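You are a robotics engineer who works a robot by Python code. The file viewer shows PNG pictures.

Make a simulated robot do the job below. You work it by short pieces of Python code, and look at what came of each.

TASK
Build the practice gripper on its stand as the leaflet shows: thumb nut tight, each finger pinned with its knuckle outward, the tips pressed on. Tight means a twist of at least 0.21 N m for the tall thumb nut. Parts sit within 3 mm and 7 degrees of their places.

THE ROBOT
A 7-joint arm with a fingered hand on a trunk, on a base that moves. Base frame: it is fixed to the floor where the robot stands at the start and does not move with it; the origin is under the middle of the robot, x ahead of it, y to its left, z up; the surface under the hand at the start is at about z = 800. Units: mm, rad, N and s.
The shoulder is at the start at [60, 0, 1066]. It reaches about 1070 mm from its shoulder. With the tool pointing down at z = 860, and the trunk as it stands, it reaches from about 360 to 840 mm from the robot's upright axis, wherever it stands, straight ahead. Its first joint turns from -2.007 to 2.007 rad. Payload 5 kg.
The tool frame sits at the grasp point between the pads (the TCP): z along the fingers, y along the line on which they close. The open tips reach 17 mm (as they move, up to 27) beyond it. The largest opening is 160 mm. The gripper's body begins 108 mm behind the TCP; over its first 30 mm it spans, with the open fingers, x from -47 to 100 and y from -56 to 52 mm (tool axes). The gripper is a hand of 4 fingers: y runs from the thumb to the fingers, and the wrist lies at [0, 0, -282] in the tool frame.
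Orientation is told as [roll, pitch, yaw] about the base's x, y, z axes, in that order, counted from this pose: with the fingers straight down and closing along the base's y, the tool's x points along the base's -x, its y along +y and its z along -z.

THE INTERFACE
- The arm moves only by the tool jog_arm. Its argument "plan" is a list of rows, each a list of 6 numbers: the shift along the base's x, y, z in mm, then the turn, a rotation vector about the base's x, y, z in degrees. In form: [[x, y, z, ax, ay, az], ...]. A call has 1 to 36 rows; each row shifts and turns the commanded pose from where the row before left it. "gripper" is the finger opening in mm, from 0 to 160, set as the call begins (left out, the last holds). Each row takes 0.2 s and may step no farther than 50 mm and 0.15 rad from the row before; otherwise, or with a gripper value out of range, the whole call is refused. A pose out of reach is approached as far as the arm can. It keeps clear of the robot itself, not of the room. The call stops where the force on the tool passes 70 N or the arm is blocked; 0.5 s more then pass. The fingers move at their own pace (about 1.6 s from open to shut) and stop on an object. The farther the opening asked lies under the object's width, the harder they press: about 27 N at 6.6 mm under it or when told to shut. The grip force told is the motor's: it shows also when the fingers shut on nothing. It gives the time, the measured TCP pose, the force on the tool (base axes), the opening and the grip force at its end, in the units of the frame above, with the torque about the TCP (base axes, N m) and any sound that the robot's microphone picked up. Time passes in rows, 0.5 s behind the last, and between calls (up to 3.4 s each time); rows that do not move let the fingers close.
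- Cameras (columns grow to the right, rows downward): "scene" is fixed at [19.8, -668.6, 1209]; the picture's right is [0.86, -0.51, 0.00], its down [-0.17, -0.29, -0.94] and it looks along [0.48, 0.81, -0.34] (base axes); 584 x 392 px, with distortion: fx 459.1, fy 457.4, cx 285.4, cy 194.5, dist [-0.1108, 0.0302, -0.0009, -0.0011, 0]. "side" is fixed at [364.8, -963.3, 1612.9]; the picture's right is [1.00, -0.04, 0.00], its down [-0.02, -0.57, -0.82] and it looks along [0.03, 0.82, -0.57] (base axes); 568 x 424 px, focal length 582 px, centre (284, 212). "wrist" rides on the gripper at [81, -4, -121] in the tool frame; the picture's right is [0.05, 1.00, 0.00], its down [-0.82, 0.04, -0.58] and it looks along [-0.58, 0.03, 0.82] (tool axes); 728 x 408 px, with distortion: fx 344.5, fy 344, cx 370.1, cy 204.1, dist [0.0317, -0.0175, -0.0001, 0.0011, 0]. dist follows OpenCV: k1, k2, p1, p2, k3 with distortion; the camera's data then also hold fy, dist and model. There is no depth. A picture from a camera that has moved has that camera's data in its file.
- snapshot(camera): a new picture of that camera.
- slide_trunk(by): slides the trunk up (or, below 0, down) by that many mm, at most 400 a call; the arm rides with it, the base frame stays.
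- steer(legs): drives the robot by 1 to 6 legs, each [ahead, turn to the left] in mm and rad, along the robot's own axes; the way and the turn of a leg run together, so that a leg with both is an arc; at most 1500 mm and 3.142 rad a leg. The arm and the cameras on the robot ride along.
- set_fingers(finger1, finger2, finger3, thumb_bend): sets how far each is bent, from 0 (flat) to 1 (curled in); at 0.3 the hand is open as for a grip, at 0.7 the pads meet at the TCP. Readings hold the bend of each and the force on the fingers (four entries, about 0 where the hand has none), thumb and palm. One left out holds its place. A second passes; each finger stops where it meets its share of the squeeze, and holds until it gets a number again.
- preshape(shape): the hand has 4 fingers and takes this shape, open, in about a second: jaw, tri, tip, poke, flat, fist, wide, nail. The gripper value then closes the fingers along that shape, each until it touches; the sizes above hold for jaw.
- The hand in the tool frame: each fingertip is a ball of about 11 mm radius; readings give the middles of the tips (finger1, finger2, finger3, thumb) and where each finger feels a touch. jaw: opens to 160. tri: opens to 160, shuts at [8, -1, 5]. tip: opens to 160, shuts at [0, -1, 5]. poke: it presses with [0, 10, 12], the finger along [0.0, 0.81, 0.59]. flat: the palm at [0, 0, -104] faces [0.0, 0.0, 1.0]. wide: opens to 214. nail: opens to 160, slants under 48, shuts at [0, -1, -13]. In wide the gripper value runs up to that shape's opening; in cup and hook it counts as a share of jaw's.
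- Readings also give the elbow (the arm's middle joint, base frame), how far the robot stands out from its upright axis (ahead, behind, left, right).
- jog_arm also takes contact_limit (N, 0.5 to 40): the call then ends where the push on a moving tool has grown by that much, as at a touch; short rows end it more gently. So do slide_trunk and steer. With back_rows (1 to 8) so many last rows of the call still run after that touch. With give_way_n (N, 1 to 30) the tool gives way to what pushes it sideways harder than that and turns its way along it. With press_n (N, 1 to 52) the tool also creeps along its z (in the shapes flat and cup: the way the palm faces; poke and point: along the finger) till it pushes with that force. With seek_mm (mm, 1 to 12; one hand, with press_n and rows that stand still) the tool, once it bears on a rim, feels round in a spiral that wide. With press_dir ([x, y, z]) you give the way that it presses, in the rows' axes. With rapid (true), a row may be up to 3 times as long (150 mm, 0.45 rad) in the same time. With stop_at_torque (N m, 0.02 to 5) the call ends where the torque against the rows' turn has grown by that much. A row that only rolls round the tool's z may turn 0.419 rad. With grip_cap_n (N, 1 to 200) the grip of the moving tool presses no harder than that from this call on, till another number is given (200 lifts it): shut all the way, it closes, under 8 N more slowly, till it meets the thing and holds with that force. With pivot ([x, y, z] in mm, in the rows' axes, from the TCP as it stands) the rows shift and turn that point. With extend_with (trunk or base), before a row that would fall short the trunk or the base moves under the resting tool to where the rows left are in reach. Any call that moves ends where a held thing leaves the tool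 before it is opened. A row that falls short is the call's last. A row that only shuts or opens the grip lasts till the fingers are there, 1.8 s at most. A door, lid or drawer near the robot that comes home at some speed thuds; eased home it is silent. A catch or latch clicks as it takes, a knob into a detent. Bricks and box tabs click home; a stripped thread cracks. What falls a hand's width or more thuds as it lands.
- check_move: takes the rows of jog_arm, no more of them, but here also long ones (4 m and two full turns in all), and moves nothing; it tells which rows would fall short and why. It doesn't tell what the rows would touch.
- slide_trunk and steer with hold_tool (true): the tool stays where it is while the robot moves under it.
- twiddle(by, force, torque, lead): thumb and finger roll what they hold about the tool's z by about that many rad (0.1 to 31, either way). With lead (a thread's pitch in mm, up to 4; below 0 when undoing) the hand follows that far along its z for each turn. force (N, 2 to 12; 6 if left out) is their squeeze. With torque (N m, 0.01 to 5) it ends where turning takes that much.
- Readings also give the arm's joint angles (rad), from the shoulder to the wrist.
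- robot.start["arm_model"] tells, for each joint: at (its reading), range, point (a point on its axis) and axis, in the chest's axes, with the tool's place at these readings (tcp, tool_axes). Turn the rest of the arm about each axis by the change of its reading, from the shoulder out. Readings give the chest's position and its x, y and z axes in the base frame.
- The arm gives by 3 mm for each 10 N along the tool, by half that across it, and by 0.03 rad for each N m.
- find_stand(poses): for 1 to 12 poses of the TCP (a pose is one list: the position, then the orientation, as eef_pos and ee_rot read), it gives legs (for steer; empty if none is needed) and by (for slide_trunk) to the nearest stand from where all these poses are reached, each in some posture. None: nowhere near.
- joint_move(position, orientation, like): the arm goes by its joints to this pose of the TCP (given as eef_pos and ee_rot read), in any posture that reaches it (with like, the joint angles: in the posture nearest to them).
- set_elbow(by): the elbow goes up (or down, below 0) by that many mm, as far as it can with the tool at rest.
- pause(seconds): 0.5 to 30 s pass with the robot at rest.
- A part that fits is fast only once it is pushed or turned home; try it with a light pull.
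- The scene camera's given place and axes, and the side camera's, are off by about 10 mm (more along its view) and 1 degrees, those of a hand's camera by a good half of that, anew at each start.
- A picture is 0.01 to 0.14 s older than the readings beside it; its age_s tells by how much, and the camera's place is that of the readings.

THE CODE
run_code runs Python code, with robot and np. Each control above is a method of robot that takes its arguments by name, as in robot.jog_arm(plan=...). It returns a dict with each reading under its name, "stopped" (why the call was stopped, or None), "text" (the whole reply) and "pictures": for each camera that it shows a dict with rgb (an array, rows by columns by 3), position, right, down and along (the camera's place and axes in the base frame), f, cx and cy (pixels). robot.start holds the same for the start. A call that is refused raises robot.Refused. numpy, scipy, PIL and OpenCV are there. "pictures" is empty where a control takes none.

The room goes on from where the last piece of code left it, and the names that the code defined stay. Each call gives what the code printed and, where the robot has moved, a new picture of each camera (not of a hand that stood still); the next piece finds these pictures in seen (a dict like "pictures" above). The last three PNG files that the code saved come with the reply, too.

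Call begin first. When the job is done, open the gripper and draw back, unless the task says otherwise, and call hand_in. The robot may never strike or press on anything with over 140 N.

Request:
begin()

```text
The code runs in /workdir/runs/start0.
clock: 0.0
eef_pos: [495.8, -226.6, 1104.8]
ee_rot: [0.001, -0.001, -0.001]
force: [0.2, -0.1, 0.3]
moment: [0.0, -0.05, 0.0]
width: 160.0
finger_force: 0.0
shape: jaw
bend: [0.3, 0.3, 0.3, 0.3]
finger forces: [0.1, 0.0, 0.0, 0.0, 0.0, 0.0]
fingertips: [[30.5, 90.0, 6.9], [0.1, 90.2, 7.1], [-30.0, 90.1, 6.3], [-0.4, -91.5, 3.6]]
joint angles: [0.632, 0.159, 0.175, 1.653, -0.499, 1.588, -2.494]
elbow: [145.2, -54.0, 1439.0]
trunk travel left (down, up): [-675.0, 315.0]
robot x, y, heading: [2.8, -0.3, 0.003]
stands out: [563.0, 302.0, 345.0, 345.0]
chest position: [-0.6, -0.6, 1065.8]
chest axes: [[1.0, 0.0, 0.0], [0.0, 1.0, 0.0], [0.0, 0.0, 1.0]]
at 0 s; pictures: scene, wrist, side
```

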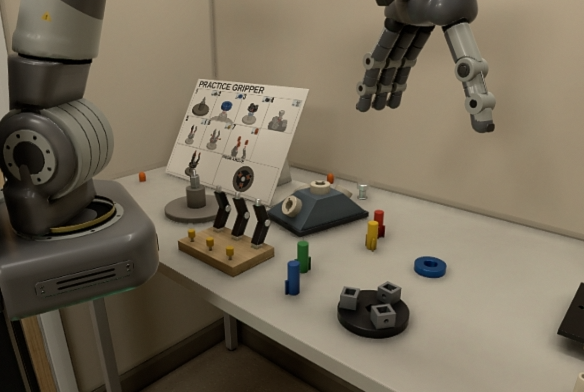

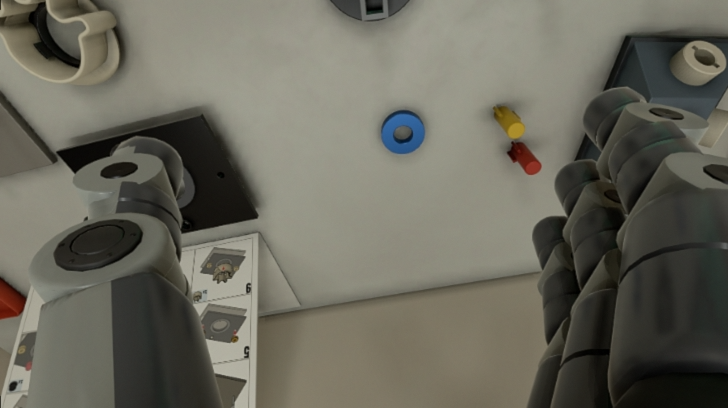

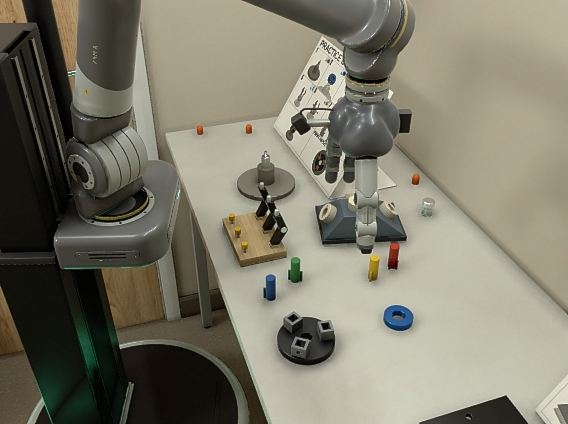

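```python
import cv2, json
from PIL import Image
def save(name, rgb, box=None, s=2):
    im = rgb if box is None else rgb[box[1]:box[3], box[0]:box[2]]
    im = cv2.resize(im, None, fx=s, fy=s, interpolation=cv2.INTER_CUBIC)
    Image.fromarray(im).save(name)
st = robot.start
print(st.keys())
for k,p in st['pictures'].items():
    print(k, {a:b for a,b in p.items() if a!='rgb'}, p['rgb'].shape)
print(st['arm_model'])
save('a.png', st['pictures']['scene']['rgb'], (120,60,460,350), 4)
save('b.png', st['pictures']['side']['rgb'], (160,20,480,380), 3.5)
```

```text
dict_keys(['stopped', 'text', 'clock', 'eef_pos', 'ee_rot', 'force', 'moment', 'width', 'finger_force', 'shape', 'bend', 'finger forces', 'fingertips', 'joint angles', 'elbow', 'trunk travel left (down, up)', 'robot x, y, heading', 'stands out', 'chest position', 'chest axes', 'pictures', 'arm_model'])
scene {'position': array([  19.8, -668.6, 1209. ]), 'right': array([ 0.8588, -0.5123,  0.    ]), 'down': array([-0.1733, -0.2905, -0.9411]), 'along': array([ 0.4821,  0.8082, -0.3382]), 'f': 459.1, 'cx': 285.4, 'cy': 194.5, 'fy': 457.4, 'dist': array([-0.1108,  0.0302, -0.0009, -0.0011,  0.    ]), 'model': 'radial', 'age_s': 0.094} (392, 584, 3)
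wrist {'position': array([ 414.2, -229.5, 1228. ]), 'right': array([-5.150e-02,  9.987e-01, -5.000e-04]), 'down': array([0.8166, 0.0424, 0.5757]), 'along': array([ 0.5749,  0.0292, -0.8176]), 'f': 344.5, 'cx': 370.1, 'cy': 204.1, 'fy': 344.0, 'dist': array([ 0.0317, -0.0175, -0.0001,  0.0011,  0.    ]), 'model': 'radial', 'age_s': 0.095} (408, 728, 3)
side {'position': array([ 364.8, -963.3, 1612.9]), 'right': array([ 0.9992, -0.0408,  0.    ]), 'down': array([-0.0232, -0.5686, -0.8223]), 'along': array([ 0.0336,  0.8216, -0.5691]), 'f': 582.5, 'cx': 284.0, 'cy': 212.0, 'age_s': 0.096} (424, 568, 3)
{'at': [0.63146, 0.15952, 0.17488, 1.65283, -0.49951, 1.58877, -2.4939], 'range': [[-1.95477, 1.95477], [-0.31416, 2.70526], [-2.56563, 2.56563], [0.03491, 2.56563], [-2.86234, 2.86234], [-2.86234, 2.86234], [-3.00197, 3.00197]], 'point': [[60.0, 0.0, -99.9], [60.0, 0.0, 0.1], [74.8, -10.9, 114.7], [144.6, -53.4, 375.9], [262.5, -111.9, 384.5], [496.1, -225.3, 321.2], [496.1, -225.3, 251.2]], 'axis': [[0.0, 0.0, -1.0], [0.5903, 0.8072, 0.0], [0.1281, -0.0937, 0.9873], [0.4427, 0.8963, 0.0276], [0.874, -0.4244, -0.2366], [0.6905, 0.5225, -0.5002], [0.0, -0.0001, -1.0]], 'slides': [False, False, False, False, False, False, False], 'tcp': [496.1, -225.3, 39.5], 'tool_axes': [[-1.0, 0.0, 0.0], [0.0, 1.0, -0.0001], [0.0, -0.0001, -1.0]]}
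at 0 s; pictures: a.png, b.png
```

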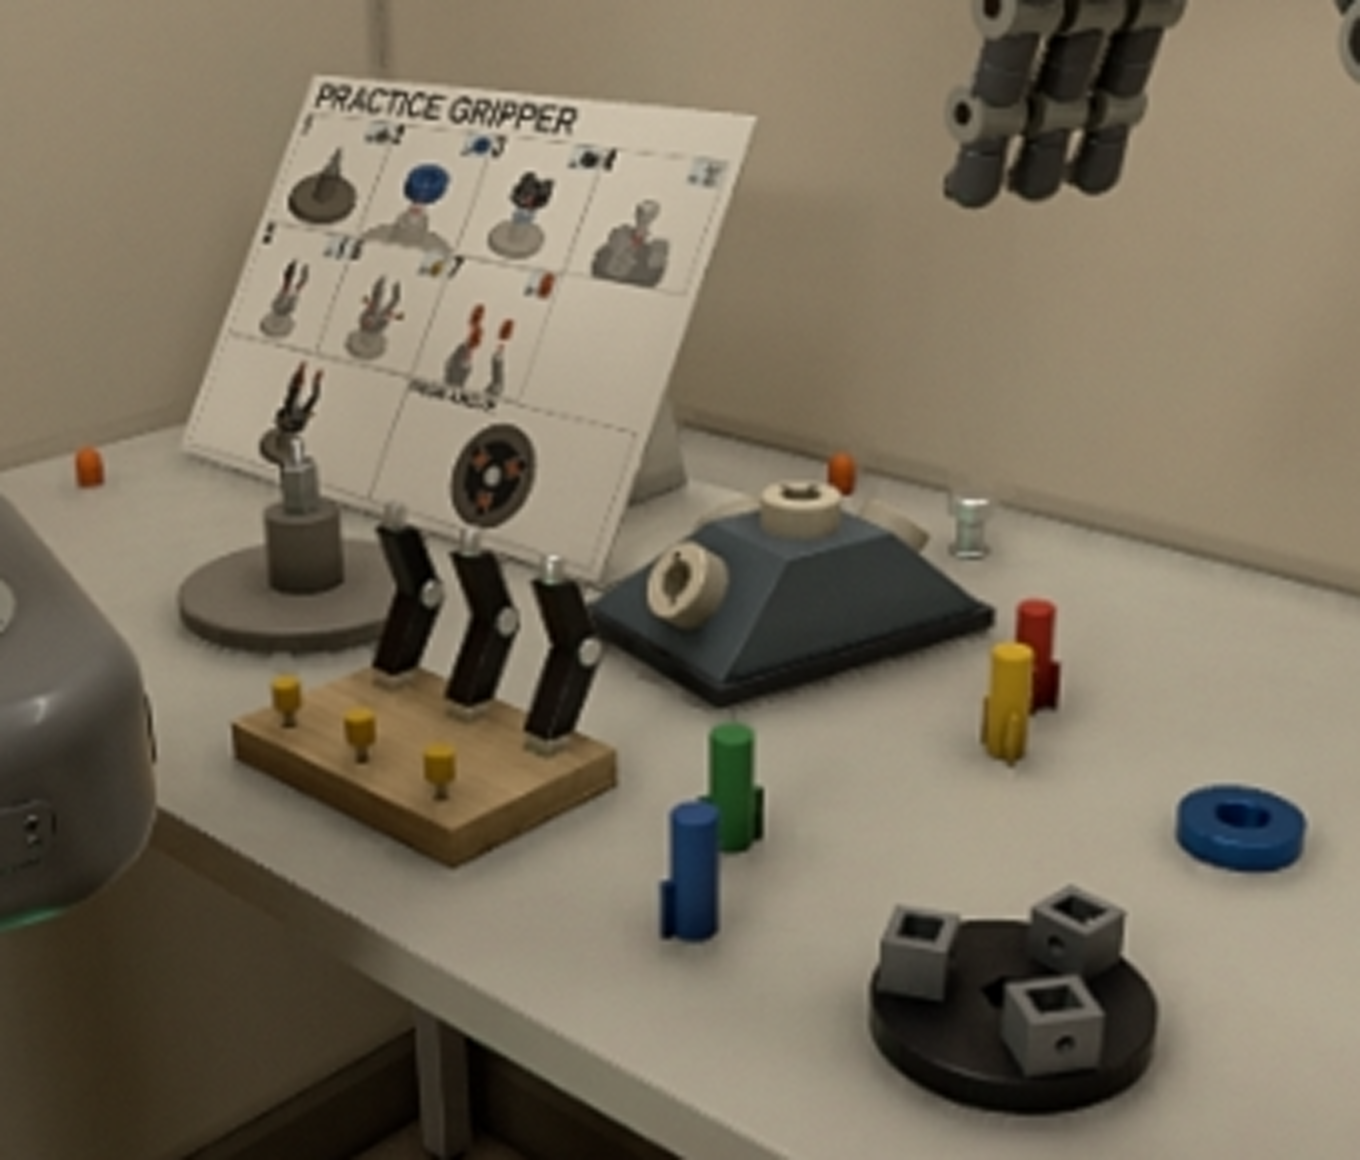

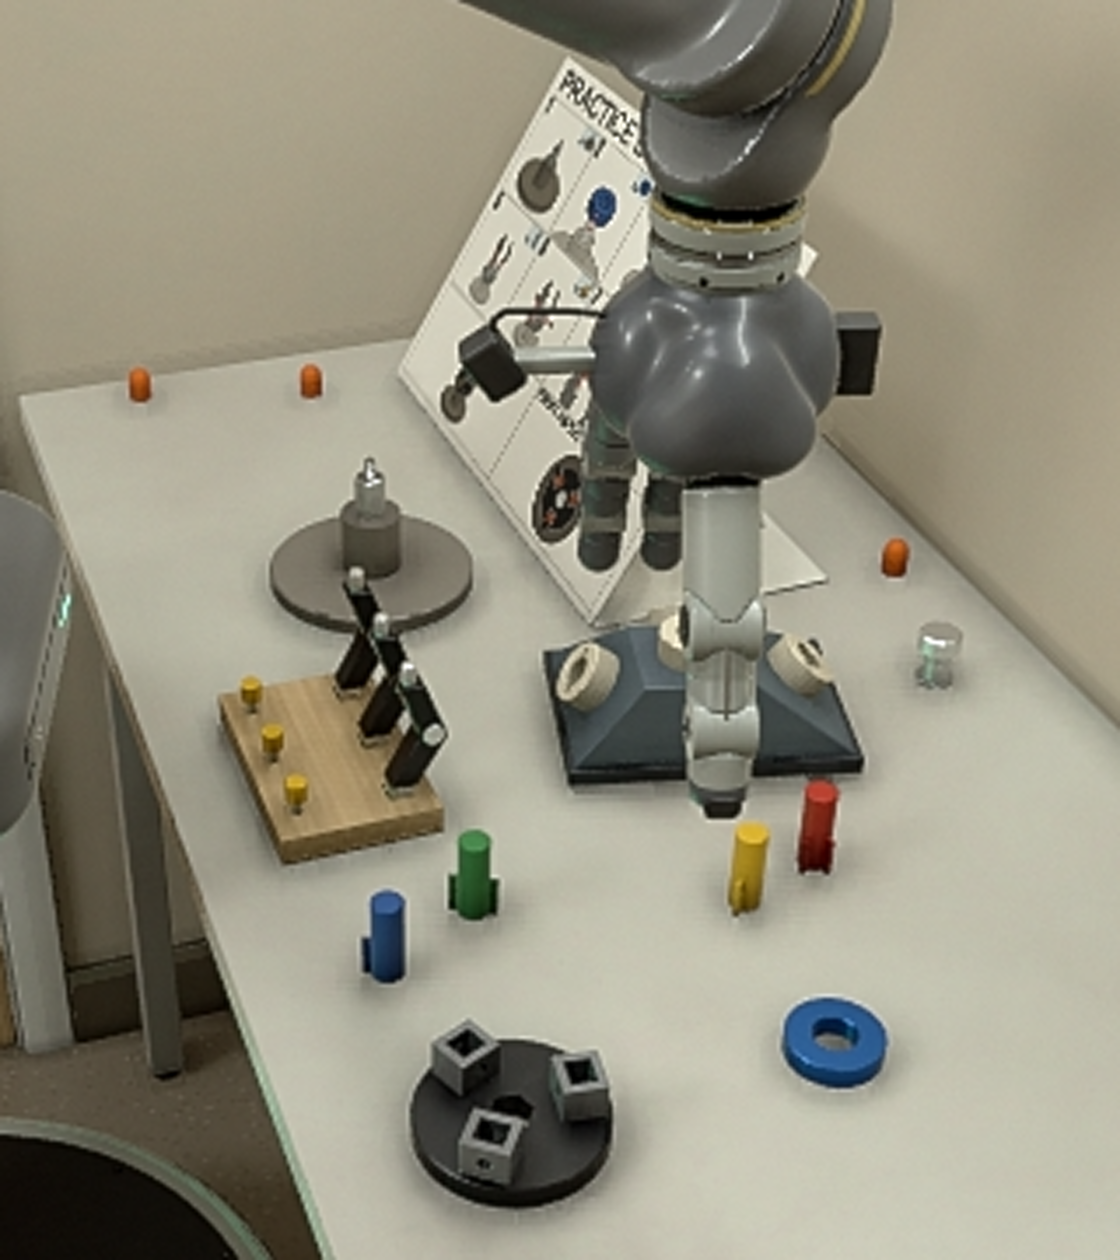

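```python
from scipy.spatial.transform import Rotation as Rot
np.set_printoptions(precision=2, suppress=True, linewidth=160)
def Kd(p):
    K=np.array([[p['f'],0,p['cx']],[0,p.get('fy',p['f']),p['cy']],[0,0,1.]])
    return K, np.array(p.get('dist',np.zeros(5)),float)
def camR(p): return np.array([p['right'],p['down'],p['along']],float)
def ray(p,uv):
    K,d=Kd(p)
    n=cv2.undistortPoints(np.array(uv,float).reshape(1,1,2),K,d).ravel()
    v=camR(p).T@np.array([n[0],n[1],1.]); return np.array(p['position'],float), v/np.linalg.norm(v)
def onz(p,uv,z):
    o,v=ray(p,uv); return o+v*(z-o[2])/v[2]
def proj(p,X):
    K,d=Kd(p); X=np.array(X,float).reshape(-1,3)
    c=(X-p['position'])@camR(p).T
    uv,_=cv2.projectPoints(c,np.zeros(3),np.zeros(3),K,d); return uv.reshape(-1,2)
def tri(obs):
    A=np.zeros((3,3));b=np.zeros(3)
    for p,uv in obs:
        o,v=ray(p,uv);M=np.eye(3)-np.outer(v,v);A+=M;b+=M@o
    X=np.linalg.solve(A,b)
    return X,[np.round(proj(p,X)[0]-uv,1) for p,uv in obs]
P0=st['pictures']
def sc(u,v): return (120+u/4,60+v/4)
def sd(u,v): return (160+u/3.5,20+v/3.5)
items={'ring':(sc(1242,815),sd(835,1030)),'palm':(sc(1010,990),sd(512,1108)),'studtop':(sc(297,440),sd(370,462)),'nuttop':(sc(970,500),sd(940,632)),
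'tipA':(sc(89,467),sd(311,382)),'tipB':(sc(841,473),sd(895,557)),'f1':(sc(393,510),sd(356,575)),'f3':(sc(552,565),sd(408,672)),'pin1':(sc(286,688),sd(251,686)),'pin3':(sc(440,757),sd(295,785)),
'leafTL':(sc(314,77),sd(568,58)),'leafBL':(sc(182,452),sd(399,373)),'leafBR':(sc(598,583),sd(592,622)),'leafTR':(sc(757,116),sd(817,254)), 'red':(sc(1036,607),sd(821,790)),'blue':(sc(694,812),sd(387,900))}
for k,(a,b) in items.items():
    print(k,*tri([(P0['scene'],a),(P0['side'],b)]))
print('tipC',onz(P0['side'],sd(140,385),810), onz(P0['side'],sd(311,382),810))
print(onz(P0['wrist'],(402,131),812))
```

```text
ring [ 616.3  -175.33  817.96] [array([-1.6, -2.4]), array([0.6, 2.7])]
palm [ 436.73 -223.72  815.98] [array([-1.9, -3.2]), array([0.5, 3.1])]
studtop [371.45 347.33 893.05] [array([0.1, 0.1]), array([-0.1, -0.1])]
nuttop [761.2  189.49 835.55] [array([-0.5, -0.7]), array([0.4, 0.9])]
tipA [321.4  680.73 793.  ] [array([0.4, 0.4]), array([-0.3, -0.4])]
tipB [764.27 330.6  812.38] [array([0.1, 0.1]), array([-0. , -0.1])]
f1 [360.53 175.71 901.92] [array([-0.3, -0.4]), array([0.2, 0.4])]
f3 [391.43  57.8  904.16] [array([-0.6, -0.7]), array([0.4, 0.7])]
pin1 [289.06 158.48 825.01] [array([-0.8, -1. ]), array([0.6, 1. ])]
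pin3 [320.81  40.59 830.  ] [array([-1.3, -1.7]), array([0.7, 1.7])]
leafTL [ 544.69  742.44 1063.14] [array([1.1, 1.1]), array([-1. , -1.3])]
leafBL [401.06 708.83 785.5 ] [array([0.2, 0.1]), array([-0.1, -0.2])]
leafBR [531.13 268.81 797.69] [array([-0.6, -0.8]), array([0.4, 0.9])]
leafTR [ 671.12  303.28 1069.88] [array([0.6, 0.7]), array([-0.5, -0.8])]
red [637.05 -10.1  856.48] [array([-0.9, -1.2]), array([0.5, 1.4])]
blue [375.29 -93.63 849.36] [array([-1.6, -2.4]), array([0.8, 2.3])]
tipC [174.9  643.99 810.  ] [323.28 643.7  810.  ]
[ 589.92 -179.72  812.  ]
at 0 s; pictures: none, as the robot has not moved
```

```python
R0=np.diag([-1.,1,-1])
def Rrpy(r): return Rot.from_euler('xyz',r).as_matrix()@R0
def Rz(d): return Rot.from_euler('z',d,degrees=True).as_matrix()
def Ry(d): return Rot.from_euler('y',d,degrees=True).as_matrix()
def Rx(d): return Rot.from_euler('x',d,degrees=True).as_matrix()
def Rt(yaw=0,pitch=0,roll=0): return Rz(yaw)@Ry(pitch)@Rx(roll)@R0
def rpy(R): return Rot.from_matrix(R@R0.T).as_euler('xyz')
S={'r':st}
def upd(r):
    S['r']=r; return r
def pos(): return np.array(S['r']['eef_pos'],float)
def ori(): return Rrpy(S['r']['ee_rot'])
def rep(r=None,extra=False):
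    r=r or S['r']
    print('t',r['clock'],'pos',r['eef_pos'],'rpy',np.degrees(r['ee_rot']).round(1),'F',r['force'],'M',r['moment'],'w',r['width'],'gf',r['finger_force'],'stop',r['stopped'])
    if extra: print(r['text'])
def rows_to(p,R=None,step=40,rstep=7,p0=None,Ra=None):
    p0=pos() if p0 is None else np.array(p0,float); Ra=ori() if Ra is None else Ra
    d=np.array(p,float)-p0
    rv=np.zeros(3) if R is None else np.degrees(Rot.from_matrix(R@Ra.T).as_rotvec())
    n=max(1,int(np.ceil(max(np.linalg.norm(d)/step,np.linalg.norm(rv)/rstep))))
    return [list(map(float,np.r_[d/n,rv/n])) for _ in range(n)]
def jog(plan,**k):
    return upd(robot.jog_arm(plan=[list(map(float,x)) for x in plan],**k))
def goto(p,R=None,step=40,rstep=7,quiet=False,**k):
    rows=rows_to(p,R,step,rstep)
    while rows:
        r=jog(rows[:36],**k); rows=rows[36:]
        if r['stopped']: break
    if not quiet: rep()
    return r
def chk(p,R=None):
    r=robot.check_move(plan=rows_to(p,R,150,20)); print(r['text'])
def snap(c='wrist'):
    return robot.snapshot(camera=c)['pictures'][c]
chk([370,200,1110],Rt(0,0))
chk([370,440,1040],Rt(16,-22))
r=goto([400,100,1110],Rt(0,0))
rep(extra=True)
W1=r['pictures']['wrist']
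```

```text
every row is in reach
fingertips at the last pose, as now bent (base frame): [[340.0, 291.0, 1103.0], [370.0, 291.0, 1103.0], [400.0, 291.0, 1103.0], [371.0, 109.0, 1107.0]]
every row is in reach
fingertips at the last pose, as now bent (base frame): [[321.0, 521.0, 1023.0], [348.0, 528.0, 1034.0], [375.0, 536.0, 1045.0], [397.0, 353.0, 1037.0]]
t 2.3 pos [399.7, 99.7, 1111.2] rpy [-0.2 -0.1  0. ] F [-0.5, -0.3, -0.4] M [0.04, 0.0, 0.0] w 160.0 gf 0.0 stop None
t 2.3 pos [399.7, 99.7, 1111.2] rpy [-0.2 -0.1  0. ] F [-0.5, -0.3, -0.4] M [0.04, 0.0, 0.0] w 160.0 gf 0.0 stop None
clock: 2.3
eef_pos: [399.7, 99.7, 1111.2]
ee_rot: [-0.003, -0.001, 0.0]
force: [-0.5, -0.3, -0.4]
moment: [0.04, 0.0, 0.0]
width: 160.0
finger_force: 0.0
shape: jaw
bend: [0.3, 0.3, 0.3, 0.3]
finger forces: [0.1, 0.1, 0.1, 0.0, 0.0, 0.0]
fingertips: [[30.0, 90.1, 6.2], [-0.5, 90.0, 6.0], [-29.7, 90.2, 5.2], [-0.4, -91.5, 3.6]]
joint angles: [0.337, -0.232, 0.531, 2.021, -0.351, 1.578, -1.883]
elbow: [17.1, 38.2, 1452.6]
joints allow a turn about the tool's z of: [4.887, -1.222]
trunk travel left (down, up): [-675.0, 315.0]
robot x, y, heading: [2.8, -0.3, 0.003]
stands out: [457.0, 302.0, 345.0, 345.0]
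chest position: [-0.5, -0.9, 1066.2]
chest axes: [[1.0, 0.0, -0.0001], [0.0, 1.0, 0.0003], [0.0001, -0.0003, 1.0]]
Traceback (most recent call last):
  File "code3", line 41, in <module>
    W1=r['pictures']['wrist']
       ~~~~~~~~~~~~~^^^^^^^^^
KeyError: 'wrist'
at 2 s; pictures: scene, wrist, side
```

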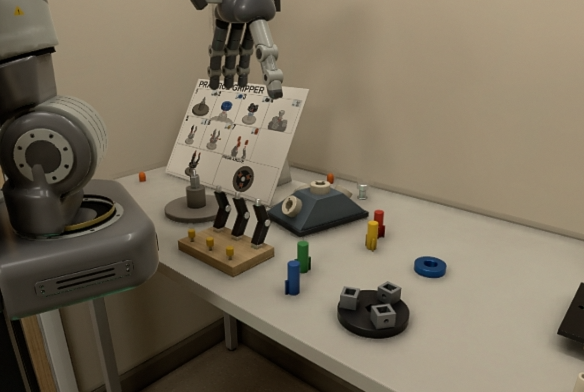

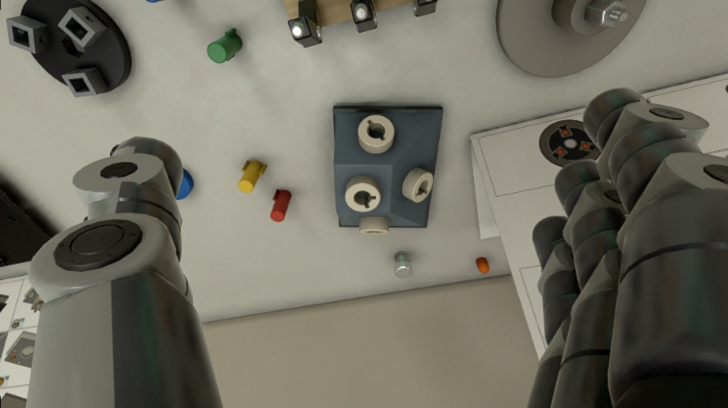

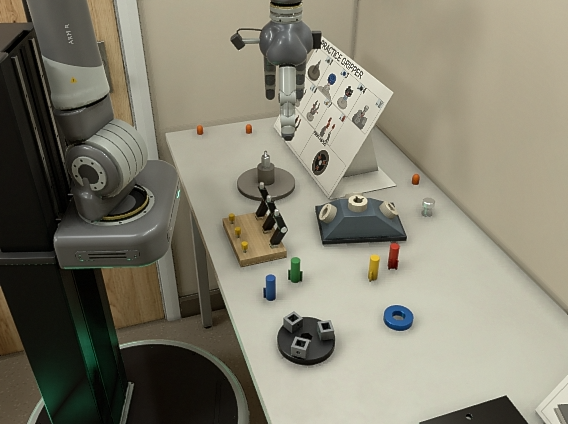

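```python
W1=seen['wrist']
goto([390,440,1090],Rt(16,-22))
W2=snap()
save('a.png',W2['rgb'][::-1,::-1],None,2.5)
```

```text
t 4.6 pos [389.4, 443.7, 1089.6] rpy [ -0.2 -21.6  16.2] F [-0.2, 0.3, -0.4] M [-0.01, -0.06, 0.01] w 160.0 gf 0.1 stop None
at 5 s; pictures: scene, wrist, side, a.png
```

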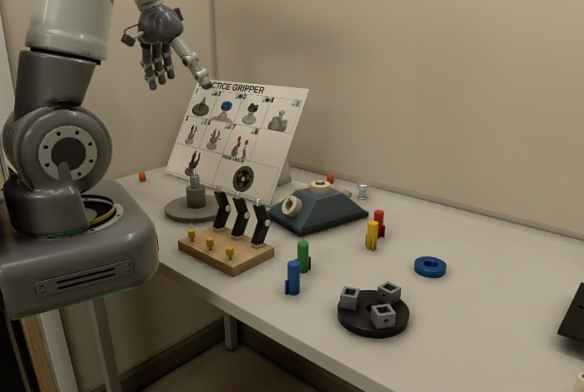

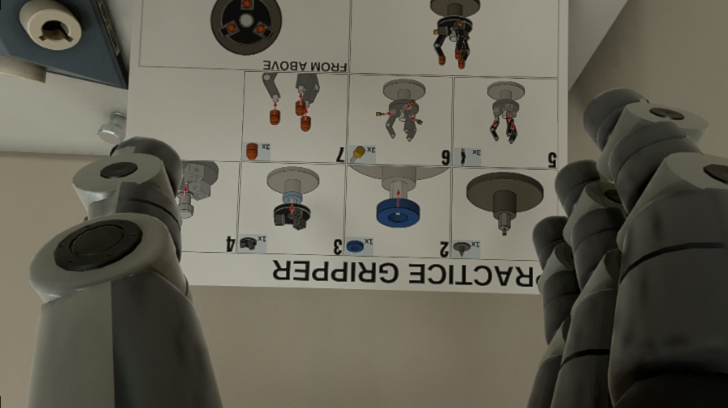

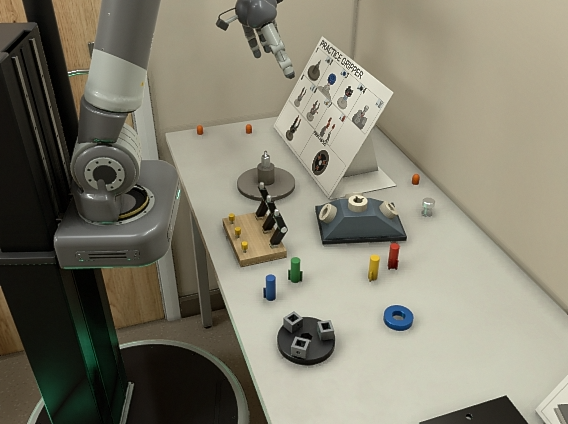

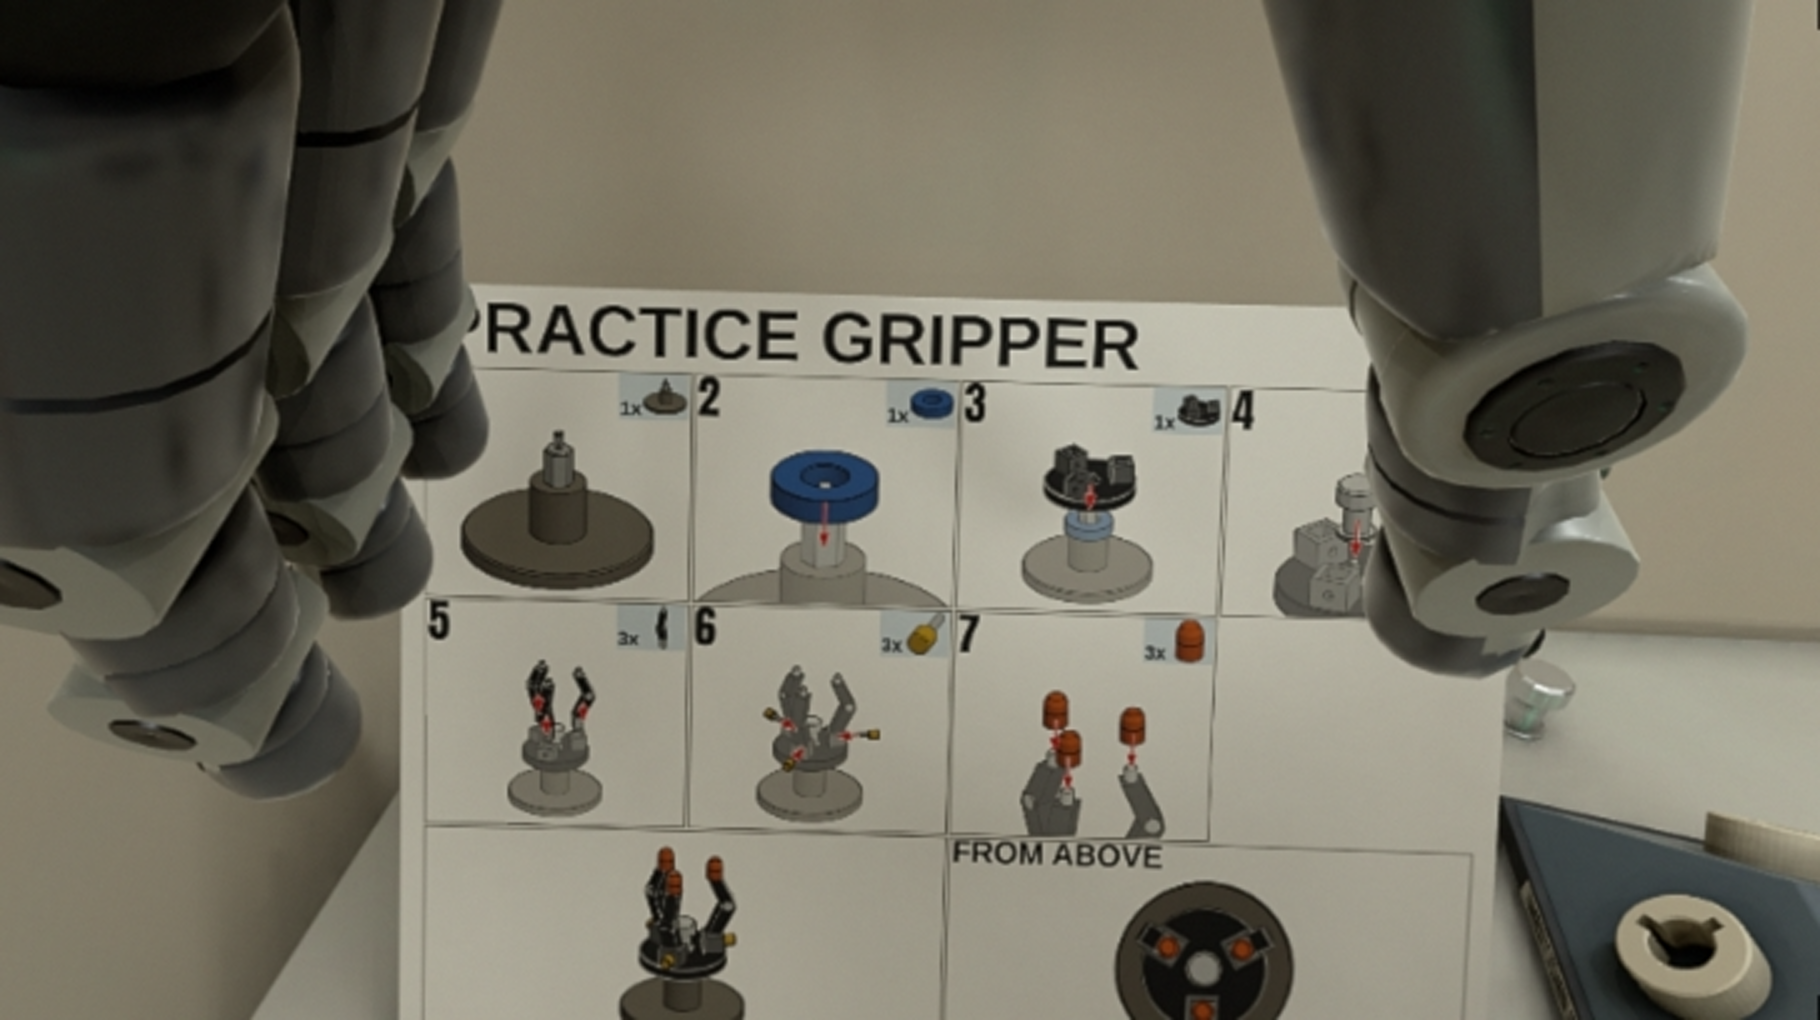

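```python
# wrist camera in tool frame
Rc=ori(); CAMP=Rc.T@(W2['position']-pos()); CAMR=camR(W2)@Rc
print(CAMP,CAMR)
def lookpose(T,dist,R,up=0):
    a=R@CAMR[2]; dn=R@CAMR[1]
    c=np.array(T,float)-a*dist+dn*up
    return c-R@CAMP
BL=np.array([401,709,790.]);BR=np.array([531,269,795.]);TL=np.array([545,742,1065.]);TR=np.array([671,303,1068.])
def leaf(u,v): return (BL*(1-u)+BR*u)*(1-v)+(TL*(1-u)+TR*u)*v
R=Rt(16,-22)
ims=[]
for (u,v) in [(0.72,0.68),(0.36,0.62),(0.5,0.3)]:
    p=lookpose(leaf(u,v),240,R,up=10); print(p)
    goto(p,R)
    ims.append(snap())
for n,w in zip('abc',ims): save(n+'.png',w['rgb'][::-1,::-1],(170,60,570,408),3.5)
```

```text
[  81.16   -4.59 -122.25] [[ 0.05  1.    0.  ]
 [-0.81  0.04 -0.58]
 [-0.58  0.03  0.82]]
[ 518.6   392.57 1034.78]
t 5.9 pos [519.7, 390.7, 1032.5] rpy [  0.2 -22.   16.1] F [0.1, 0.6, 1.3] M [0.0, 0.0, -0.01] w 160.0 gf 0.1 stop None
[ 464.23  548.73 1017.01]
t 7.5 pos [463.9, 548.8, 1020.6] rpy [  0.1 -22.2  15.4] F [0.3, -0.5, 0.1] M [0.01, -0.02, -0.04] w 160.0 gf 0.0 stop None
[436.64 476.49 929.86]
t 8.5 pos [437.8, 475.2, 928.9] rpy [ -0.1 -22.2  16.7] F [-0.7, 0.0, 0.5] M [-0.01, 0.0, 0.03] w 160.0 gf 0.0 stop None
at 8 s; pictures: scene, wrist, side, a.png, b.png, c.png
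```

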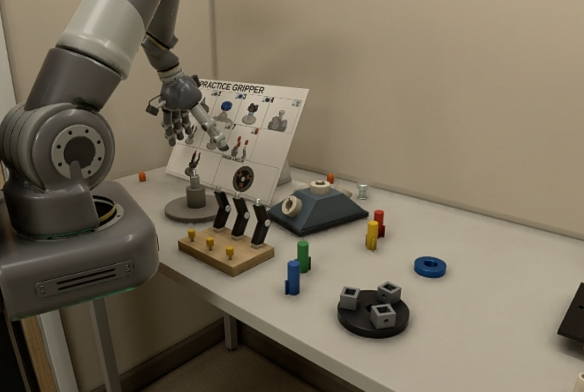

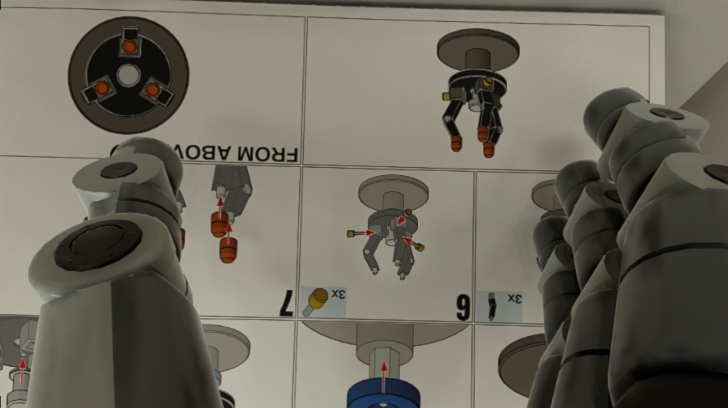

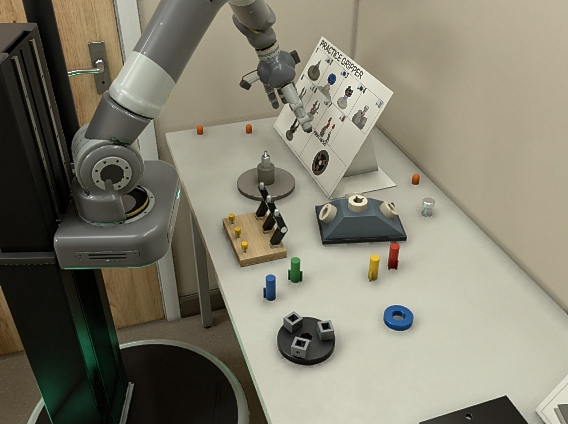

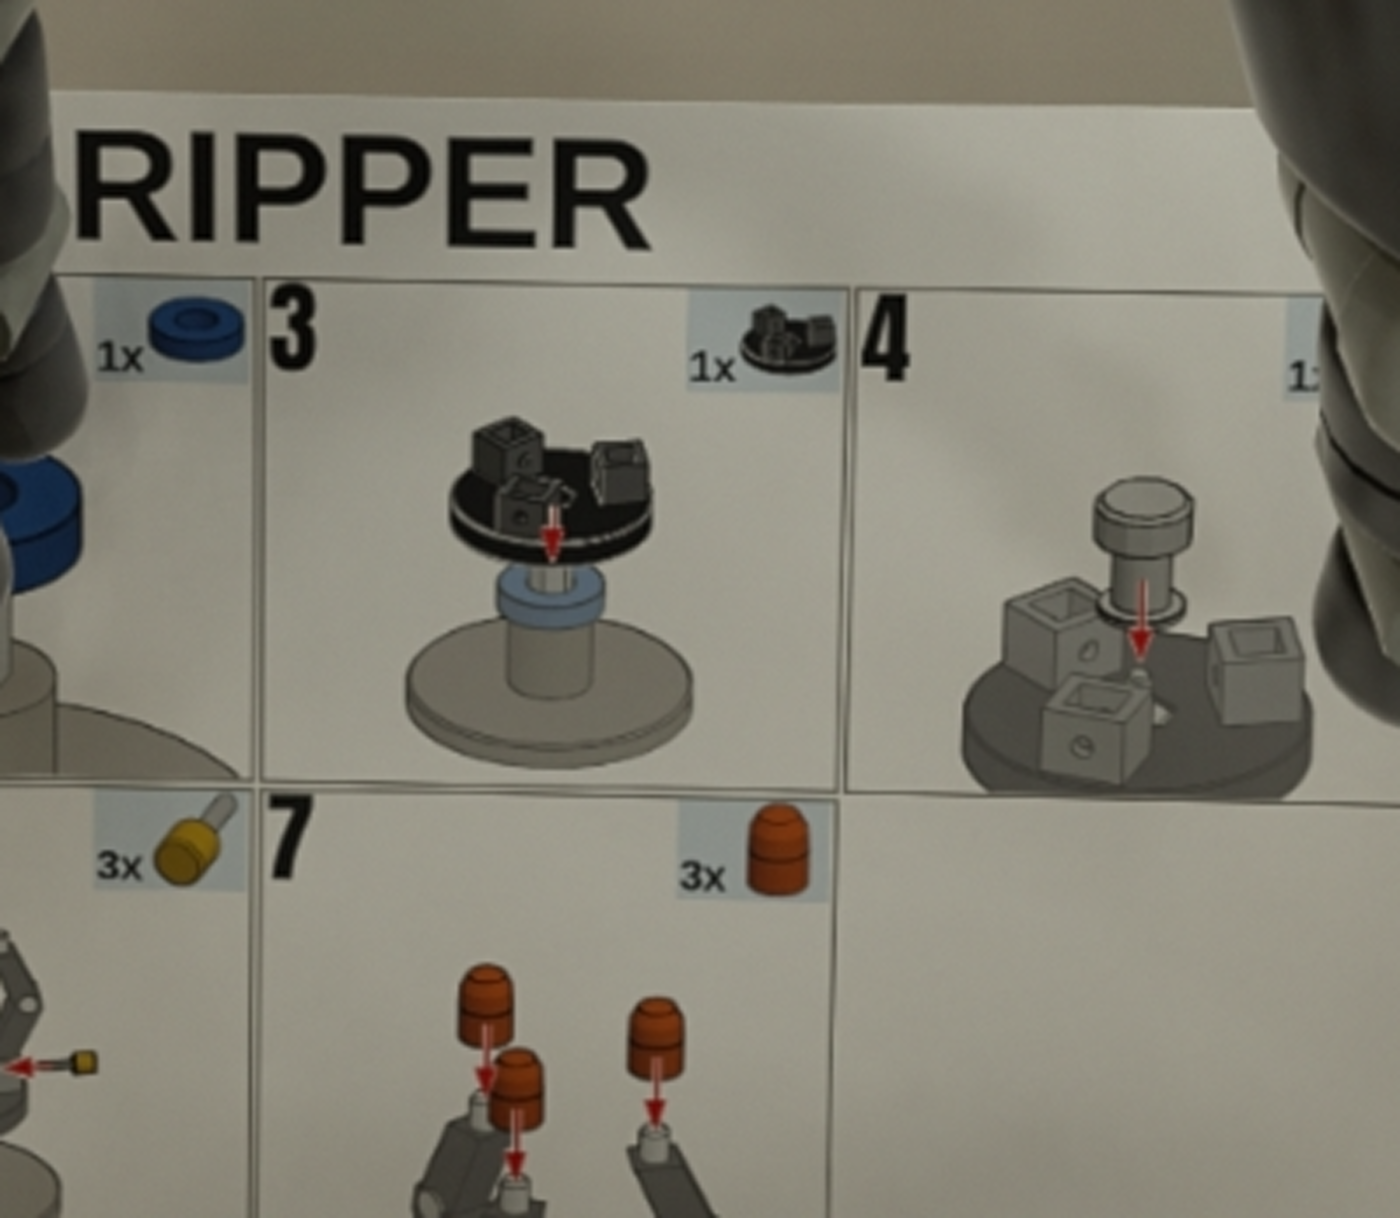

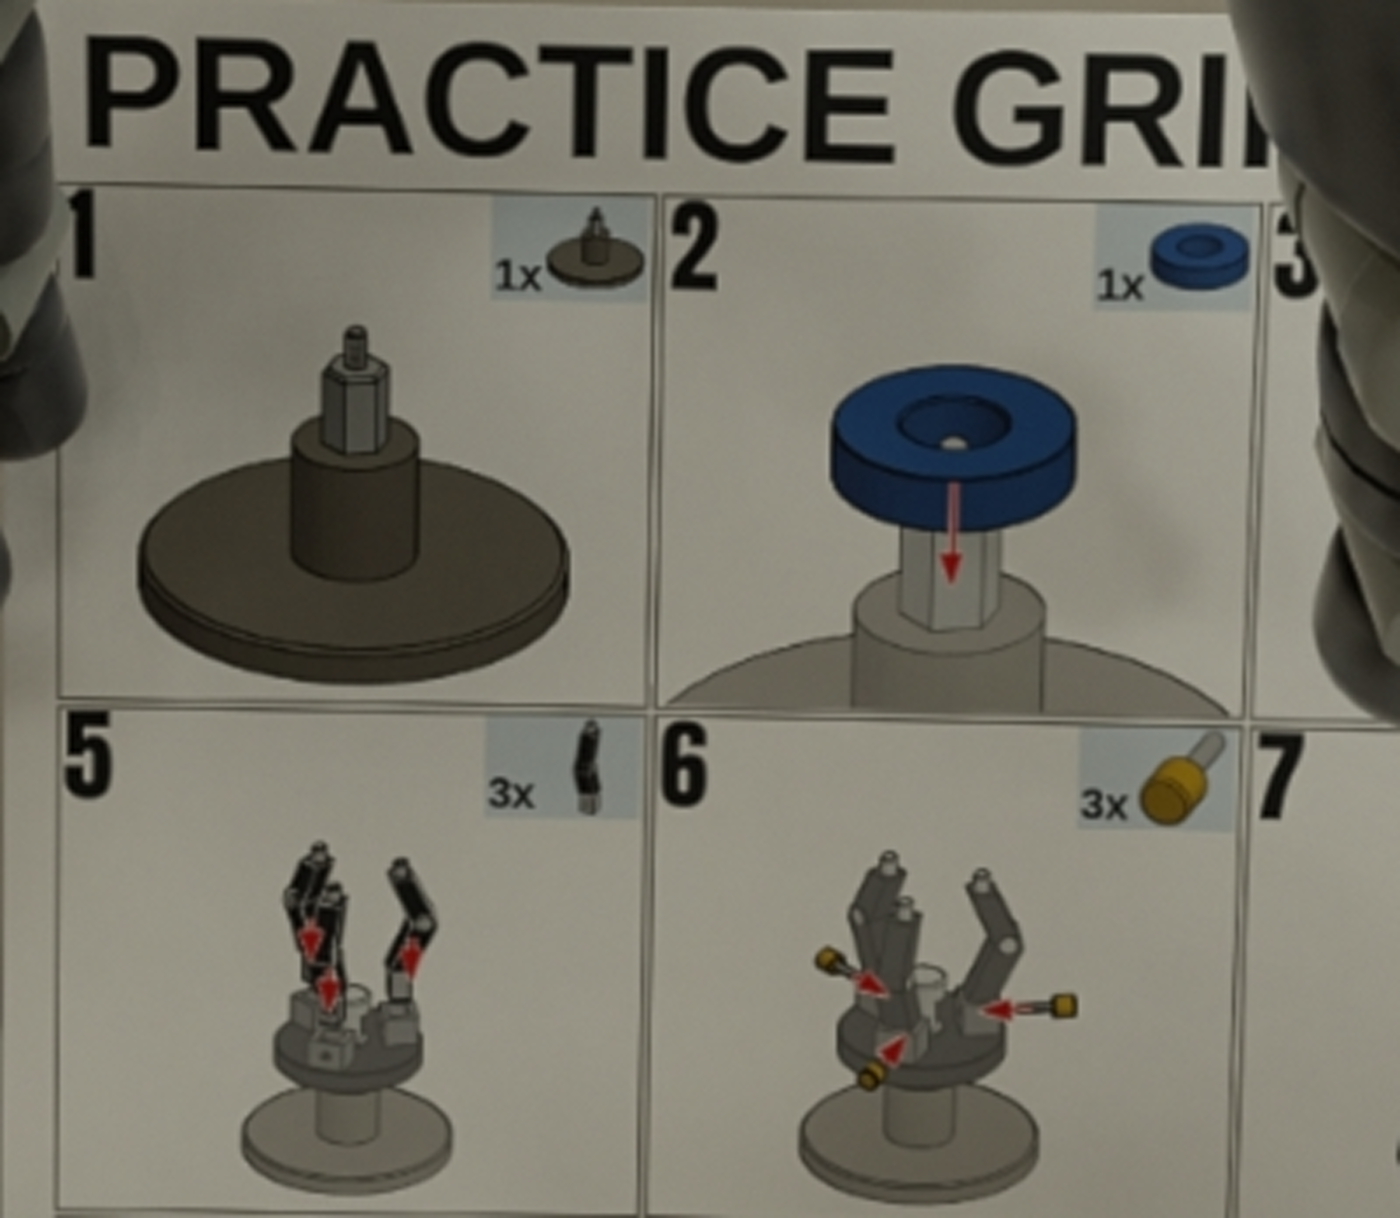

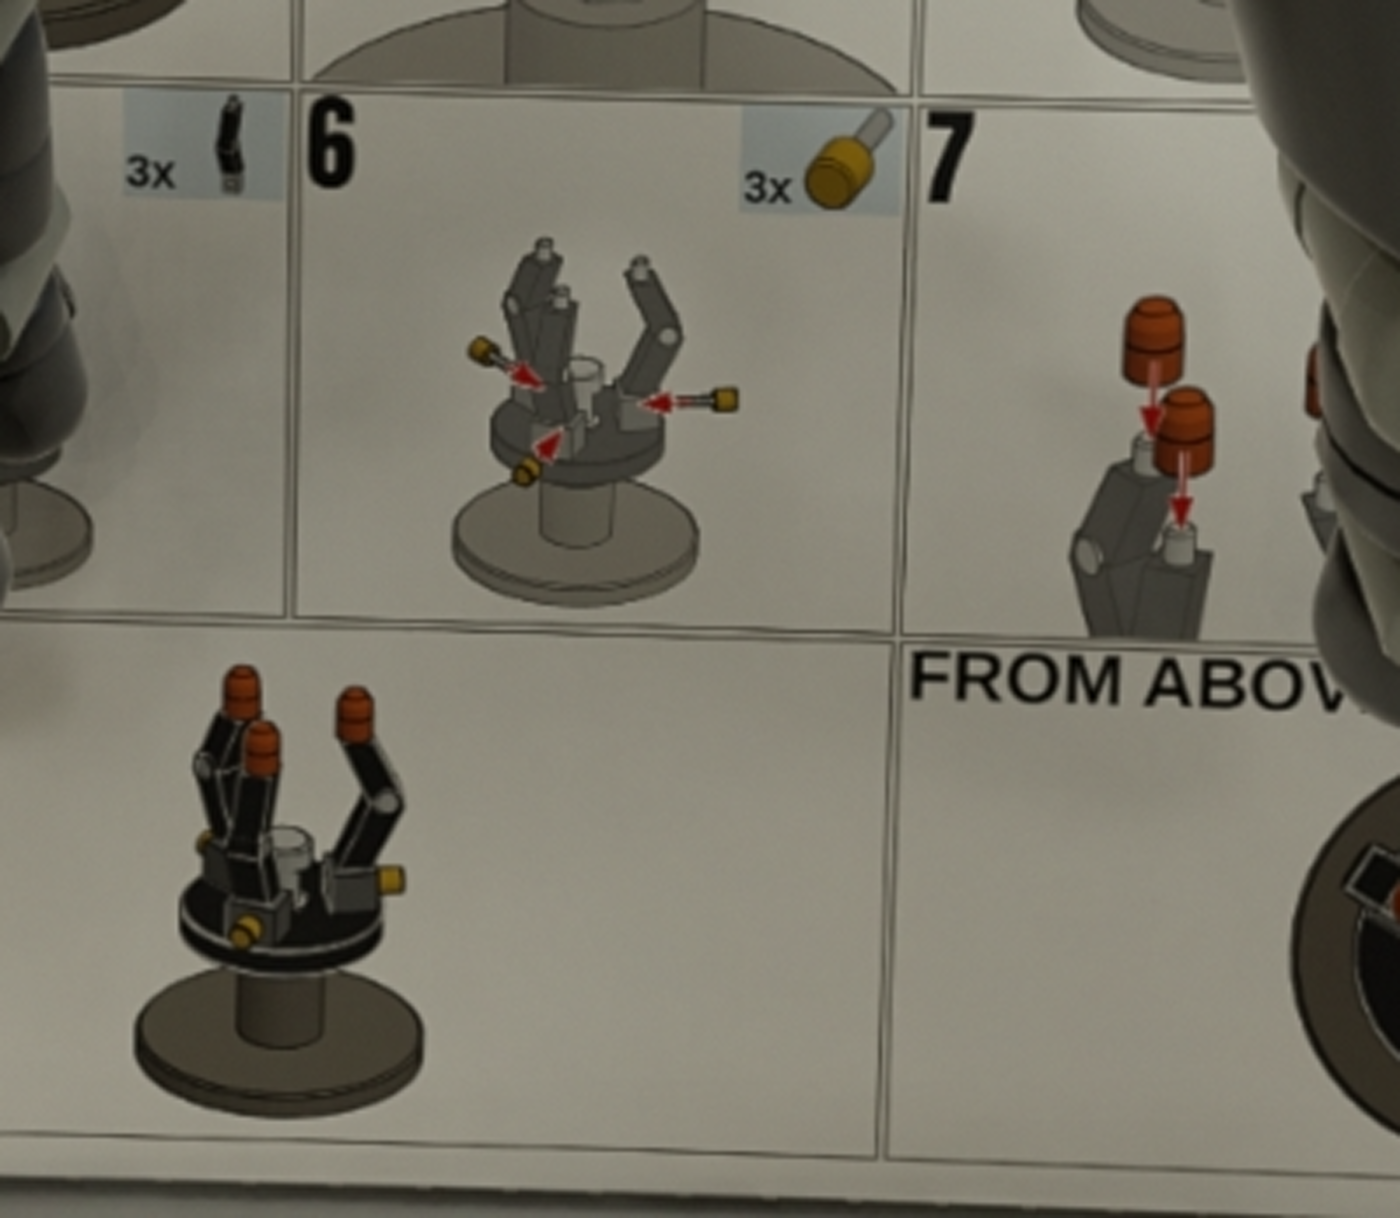

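```python
CAL=[]
def grab():
    w=snap(); w=dict(w); w['tp']=pos(); w['tR']=ori(); return w
LP=np.array([leaf(u,v) for u in np.linspace(0,1,30) for v in np.linspace(0,1,20)])
def boxdist(P,lo,hi): 
    d=np.maximum(np.maximum(np.array(lo)-P,P-np.array(hi)),0); return np.linalg.norm(d,axis=1).min()
def clear(p,R,P=None):
    P=LP if P is None else P
    Q=(P-p)@R
    return min(boxdist(Q,[-50,-106,-167],[50,135,17]),boxdist(Q,[50,-25,-145],[105,25,-95]),boxdist(Q,[-65,-65,-340],[65,65,-167]))
w=grab(); CAL.append(w)
goto([400,470,1020],Rt(16,-22))
views=[(leaf(.55,.4),330,Rt(16,-10)),(leaf(.55,.4),340,Rt(50,-15)),(leaf(.6,.35),360,Rt(45,5)),(leaf(.55,.4),350,Rt(-20,-15)),(leaf(.55,.3),380,Rt(-50,-5)),(leaf(.6,.3),380,Rt(-90,10,15)),(leaf(.6,.3),350,Rt(-30,0,20)),(leaf(.6,.3),350,Rt(10,10,-15))]
for T,d,R in views:
    p=lookpose(T,d,R,up=30); print(p,clear(p,R))
```

```text
t 9.5 pos [401.0, 471.2, 1019.7] rpy [ -0.2 -22.1  16.1] F [0.6, 0.4, 0.9] M [0.0, 0.02, -0.02] w 160.0 gf 0.1 stop None
[ 422.4   446.07 1049.46] 118.23085619941475
[ 447.17  376.64 1045.51] 69.57781016350484
[ 471.33  393.26 1085.89] 64.03102035416286
[ 396.31  524.38 1051.9 ] 63.50789136881191
[ 426.86  574.36 1069.41] 10.854812619790211
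[ 463.54  532.92 1088.81] 37.91440955645241
[ 405.11  446.4  1043.53] 79.28860278392114
[ 450.55  486.   1064.84] 67.61407741778937
at 9 s; pictures: scene, wrist, side
```

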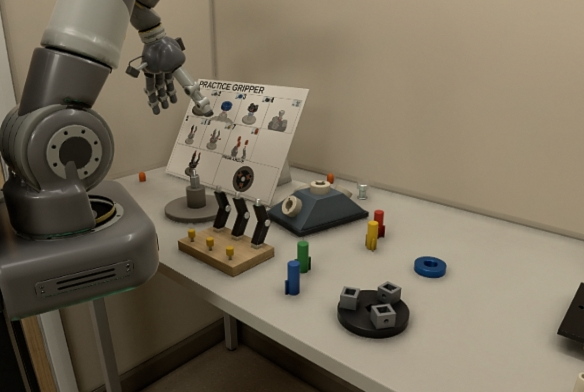

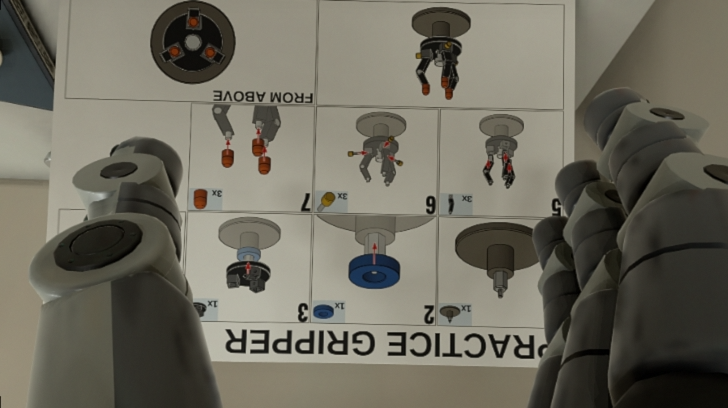

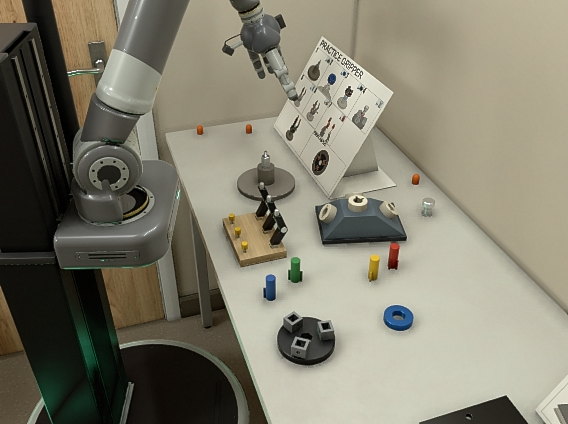

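```python
def wait(s=0.5): return upd(robot.pause(seconds=s))
wait(); rep(); CAL.append(grab())
views=[(leaf(.55,.4),330,Rt(16,-10)),(leaf(.55,.4),360,Rt(50,-15)),(leaf(.6,.35),380,Rt(45,5)),(leaf(.6,.3),370,Rt(10,10,-15)),(leaf(.55,.4),370,Rt(-20,-15)),(leaf(.6,.3),350,Rt(-30,0,20)),(leaf(.7,.25),400,Rt(-60,0,20)),(leaf(.7,.25),410,Rt(-90,10,22))]
for T,d,R in views:
    p=lookpose(T,d,R,up=30)
    pa,Ra=pos(),ori()
    c=min(clear(pa+(p-pa)*s,Rot.from_rotvec(s*Rot.from_matrix(R@Ra.T).as_rotvec()).as_matrix()@Ra) for s in np.linspace(0,1,8))
    print(p,c)
    if c<50: continue
    goto(p,R); wait(); rep(); CAL.append(grab())
m=np.vstack([np.hstack([CAL[i+j]['rgb'] if i+j<len(CAL) else 0*CAL[0]['rgb'] for j in range(3)]) for i in range(1,10,3)])
save('a.png',m,None,0.7)
```

```text
t 10.0 pos [400.9, 469.9, 1021.3] rpy [ -0.1 -22.1  16. ] F [1.1, 0.7, 0.6] M [0.0, 0.0, 0.0] w 160.0 gf 0.1 stop None
[ 422.4   446.07 1049.46] 118.23085619941472
t 10.9 pos [420.8, 447.2, 1045.7] rpy [ 0.1 -9.6 15.8] F [-0.8, 0.3, -0.3] M [-0.01, 0.02, 0.0] w 160.0 gf 0.0 stop None
t 11.4 pos [420.8, 447.1, 1045.7] rpy [-0.1 -9.7 15.8] F [0.1, -0.3, -0.3] M [-0.03, 0.0, -0.03] w 160.0 gf 0.0 stop None
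[ 437.73  364.49 1058.29] 86.39715961571645
t 12.8 pos [438.0, 366.5, 1060.7] rpy [  0.1 -15.6  49.8] F [0.3, 0.6, 0.3] M [-0.02, 0.02, 0.0] w 160.0 gf 0.1 stop None
t 13.3 pos [437.8, 366.4, 1060.4] rpy [  0.  -15.5  49.7] F [0.3, 0.6, 0.6] M [0.05, 0.05, -0.04] w 160.0 gf 0.2 stop None
[ 464.61  385.73 1103.15] 79.47023738887191
t 14.3 pos [465.5, 382.9, 1104.3] rpy [ 0.2  5.1 45.1] F [-0.1, -0.6, 1.0] M [0.07, 0.01, 0.01] w 160.0 gf 0.0 stop None
t 14.8 pos [464.6, 383.6, 1103.7] rpy [ 0.   5.2 45.1] F [0.0, 0.3, 0.2] M [-0.03, -0.03, 0.0] w 160.0 gf 0.0 stop None
[ 441.44  488.12 1082.52] 80.01600330688119
t 16.5 pos [441.0, 487.9, 1082.6] rpy [-15.1  10.2  10. ] F [-0.5, 0.3, 0.2] M [0.02, 0.01, 0.0] w 160.0 gf 0.1 stop None
t 17.0 pos [441.1, 488.2, 1082.6] rpy [-15.   10.2  10.1] F [-0.2, 0.0, 0.5] M [0.0, 0.02, 0.01] w 160.0 gf 0.1 stop None
[ 381.67  529.1  1064.68] 74.60685534086564
t 18.7 pos [382.0, 529.0, 1062.7] rpy [  0.1 -15.2 -20.3] F [-0.1, -0.6, -1.1] M [0.01, 0.01, 0.0] w 160.0 gf 0.1 stop None
t 19.2 pos [382.0, 528.8, 1062.7] rpy [ -0.1 -15.  -20.2] F [-0.5, -0.3, -0.7] M [0.0, 0.02, -0.02] w 160.0 gf 0.1 stop None
[ 405.11  446.4  1043.53] 79.28860278392115
t 20.4 pos [406.2, 447.3, 1043.7] rpy [ 20.4   0.1 -30.1] F [-0.7, 0.3, -0.2] M [-0.03, 0.01, 0.0] w 160.0 gf 0.1 stop None
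t 20.9 pos [405.9, 447.3, 1044.1] rpy [ 20.2   0.  -30.1] F [0.0, -0.1, -0.6] M [0.0, 0.02, -0.02] w 160.0 gf 0.0 stop None
[ 394.5   477.45 1068.14] 76.49096984062452
t 22.3 pos [394.8, 477.4, 1069.0] rpy [ 20.3  -0.2 -60.2] F [0.5, 0.1, -0.2] M [0.04, 0.0, 0.0] w 160.0 gf 0.0 stop None
t 22.8 pos [394.7, 477.5, 1068.8] rpy [ 20.2  -0.2 -59.9] F [-0.5, 0.1, -0.4] M [0.0, 0.0, 0.01] w 160.0 gf 0.0 stop None
[ 435.83  501.92 1092.21] 75.58685904164088
t 24.4 pos [435.3, 500.8, 1092.1] rpy [ 22.1  10.1 -90. ] F [0.0, 0.2, 0.5] M [-0.03, -0.03, 0.01] w 160.0 gf 0.1 stop None
t 24.9 pos [435.5, 501.1, 1091.7] rpy [ 22.1  10.1 -89.8] F [0.0, -0.1, -0.5] M [-0.01, 0.0, 0.01] w 160.0 gf 0.0 stop None
at 25 s; pictures: scene, wrist, side, a.png
```

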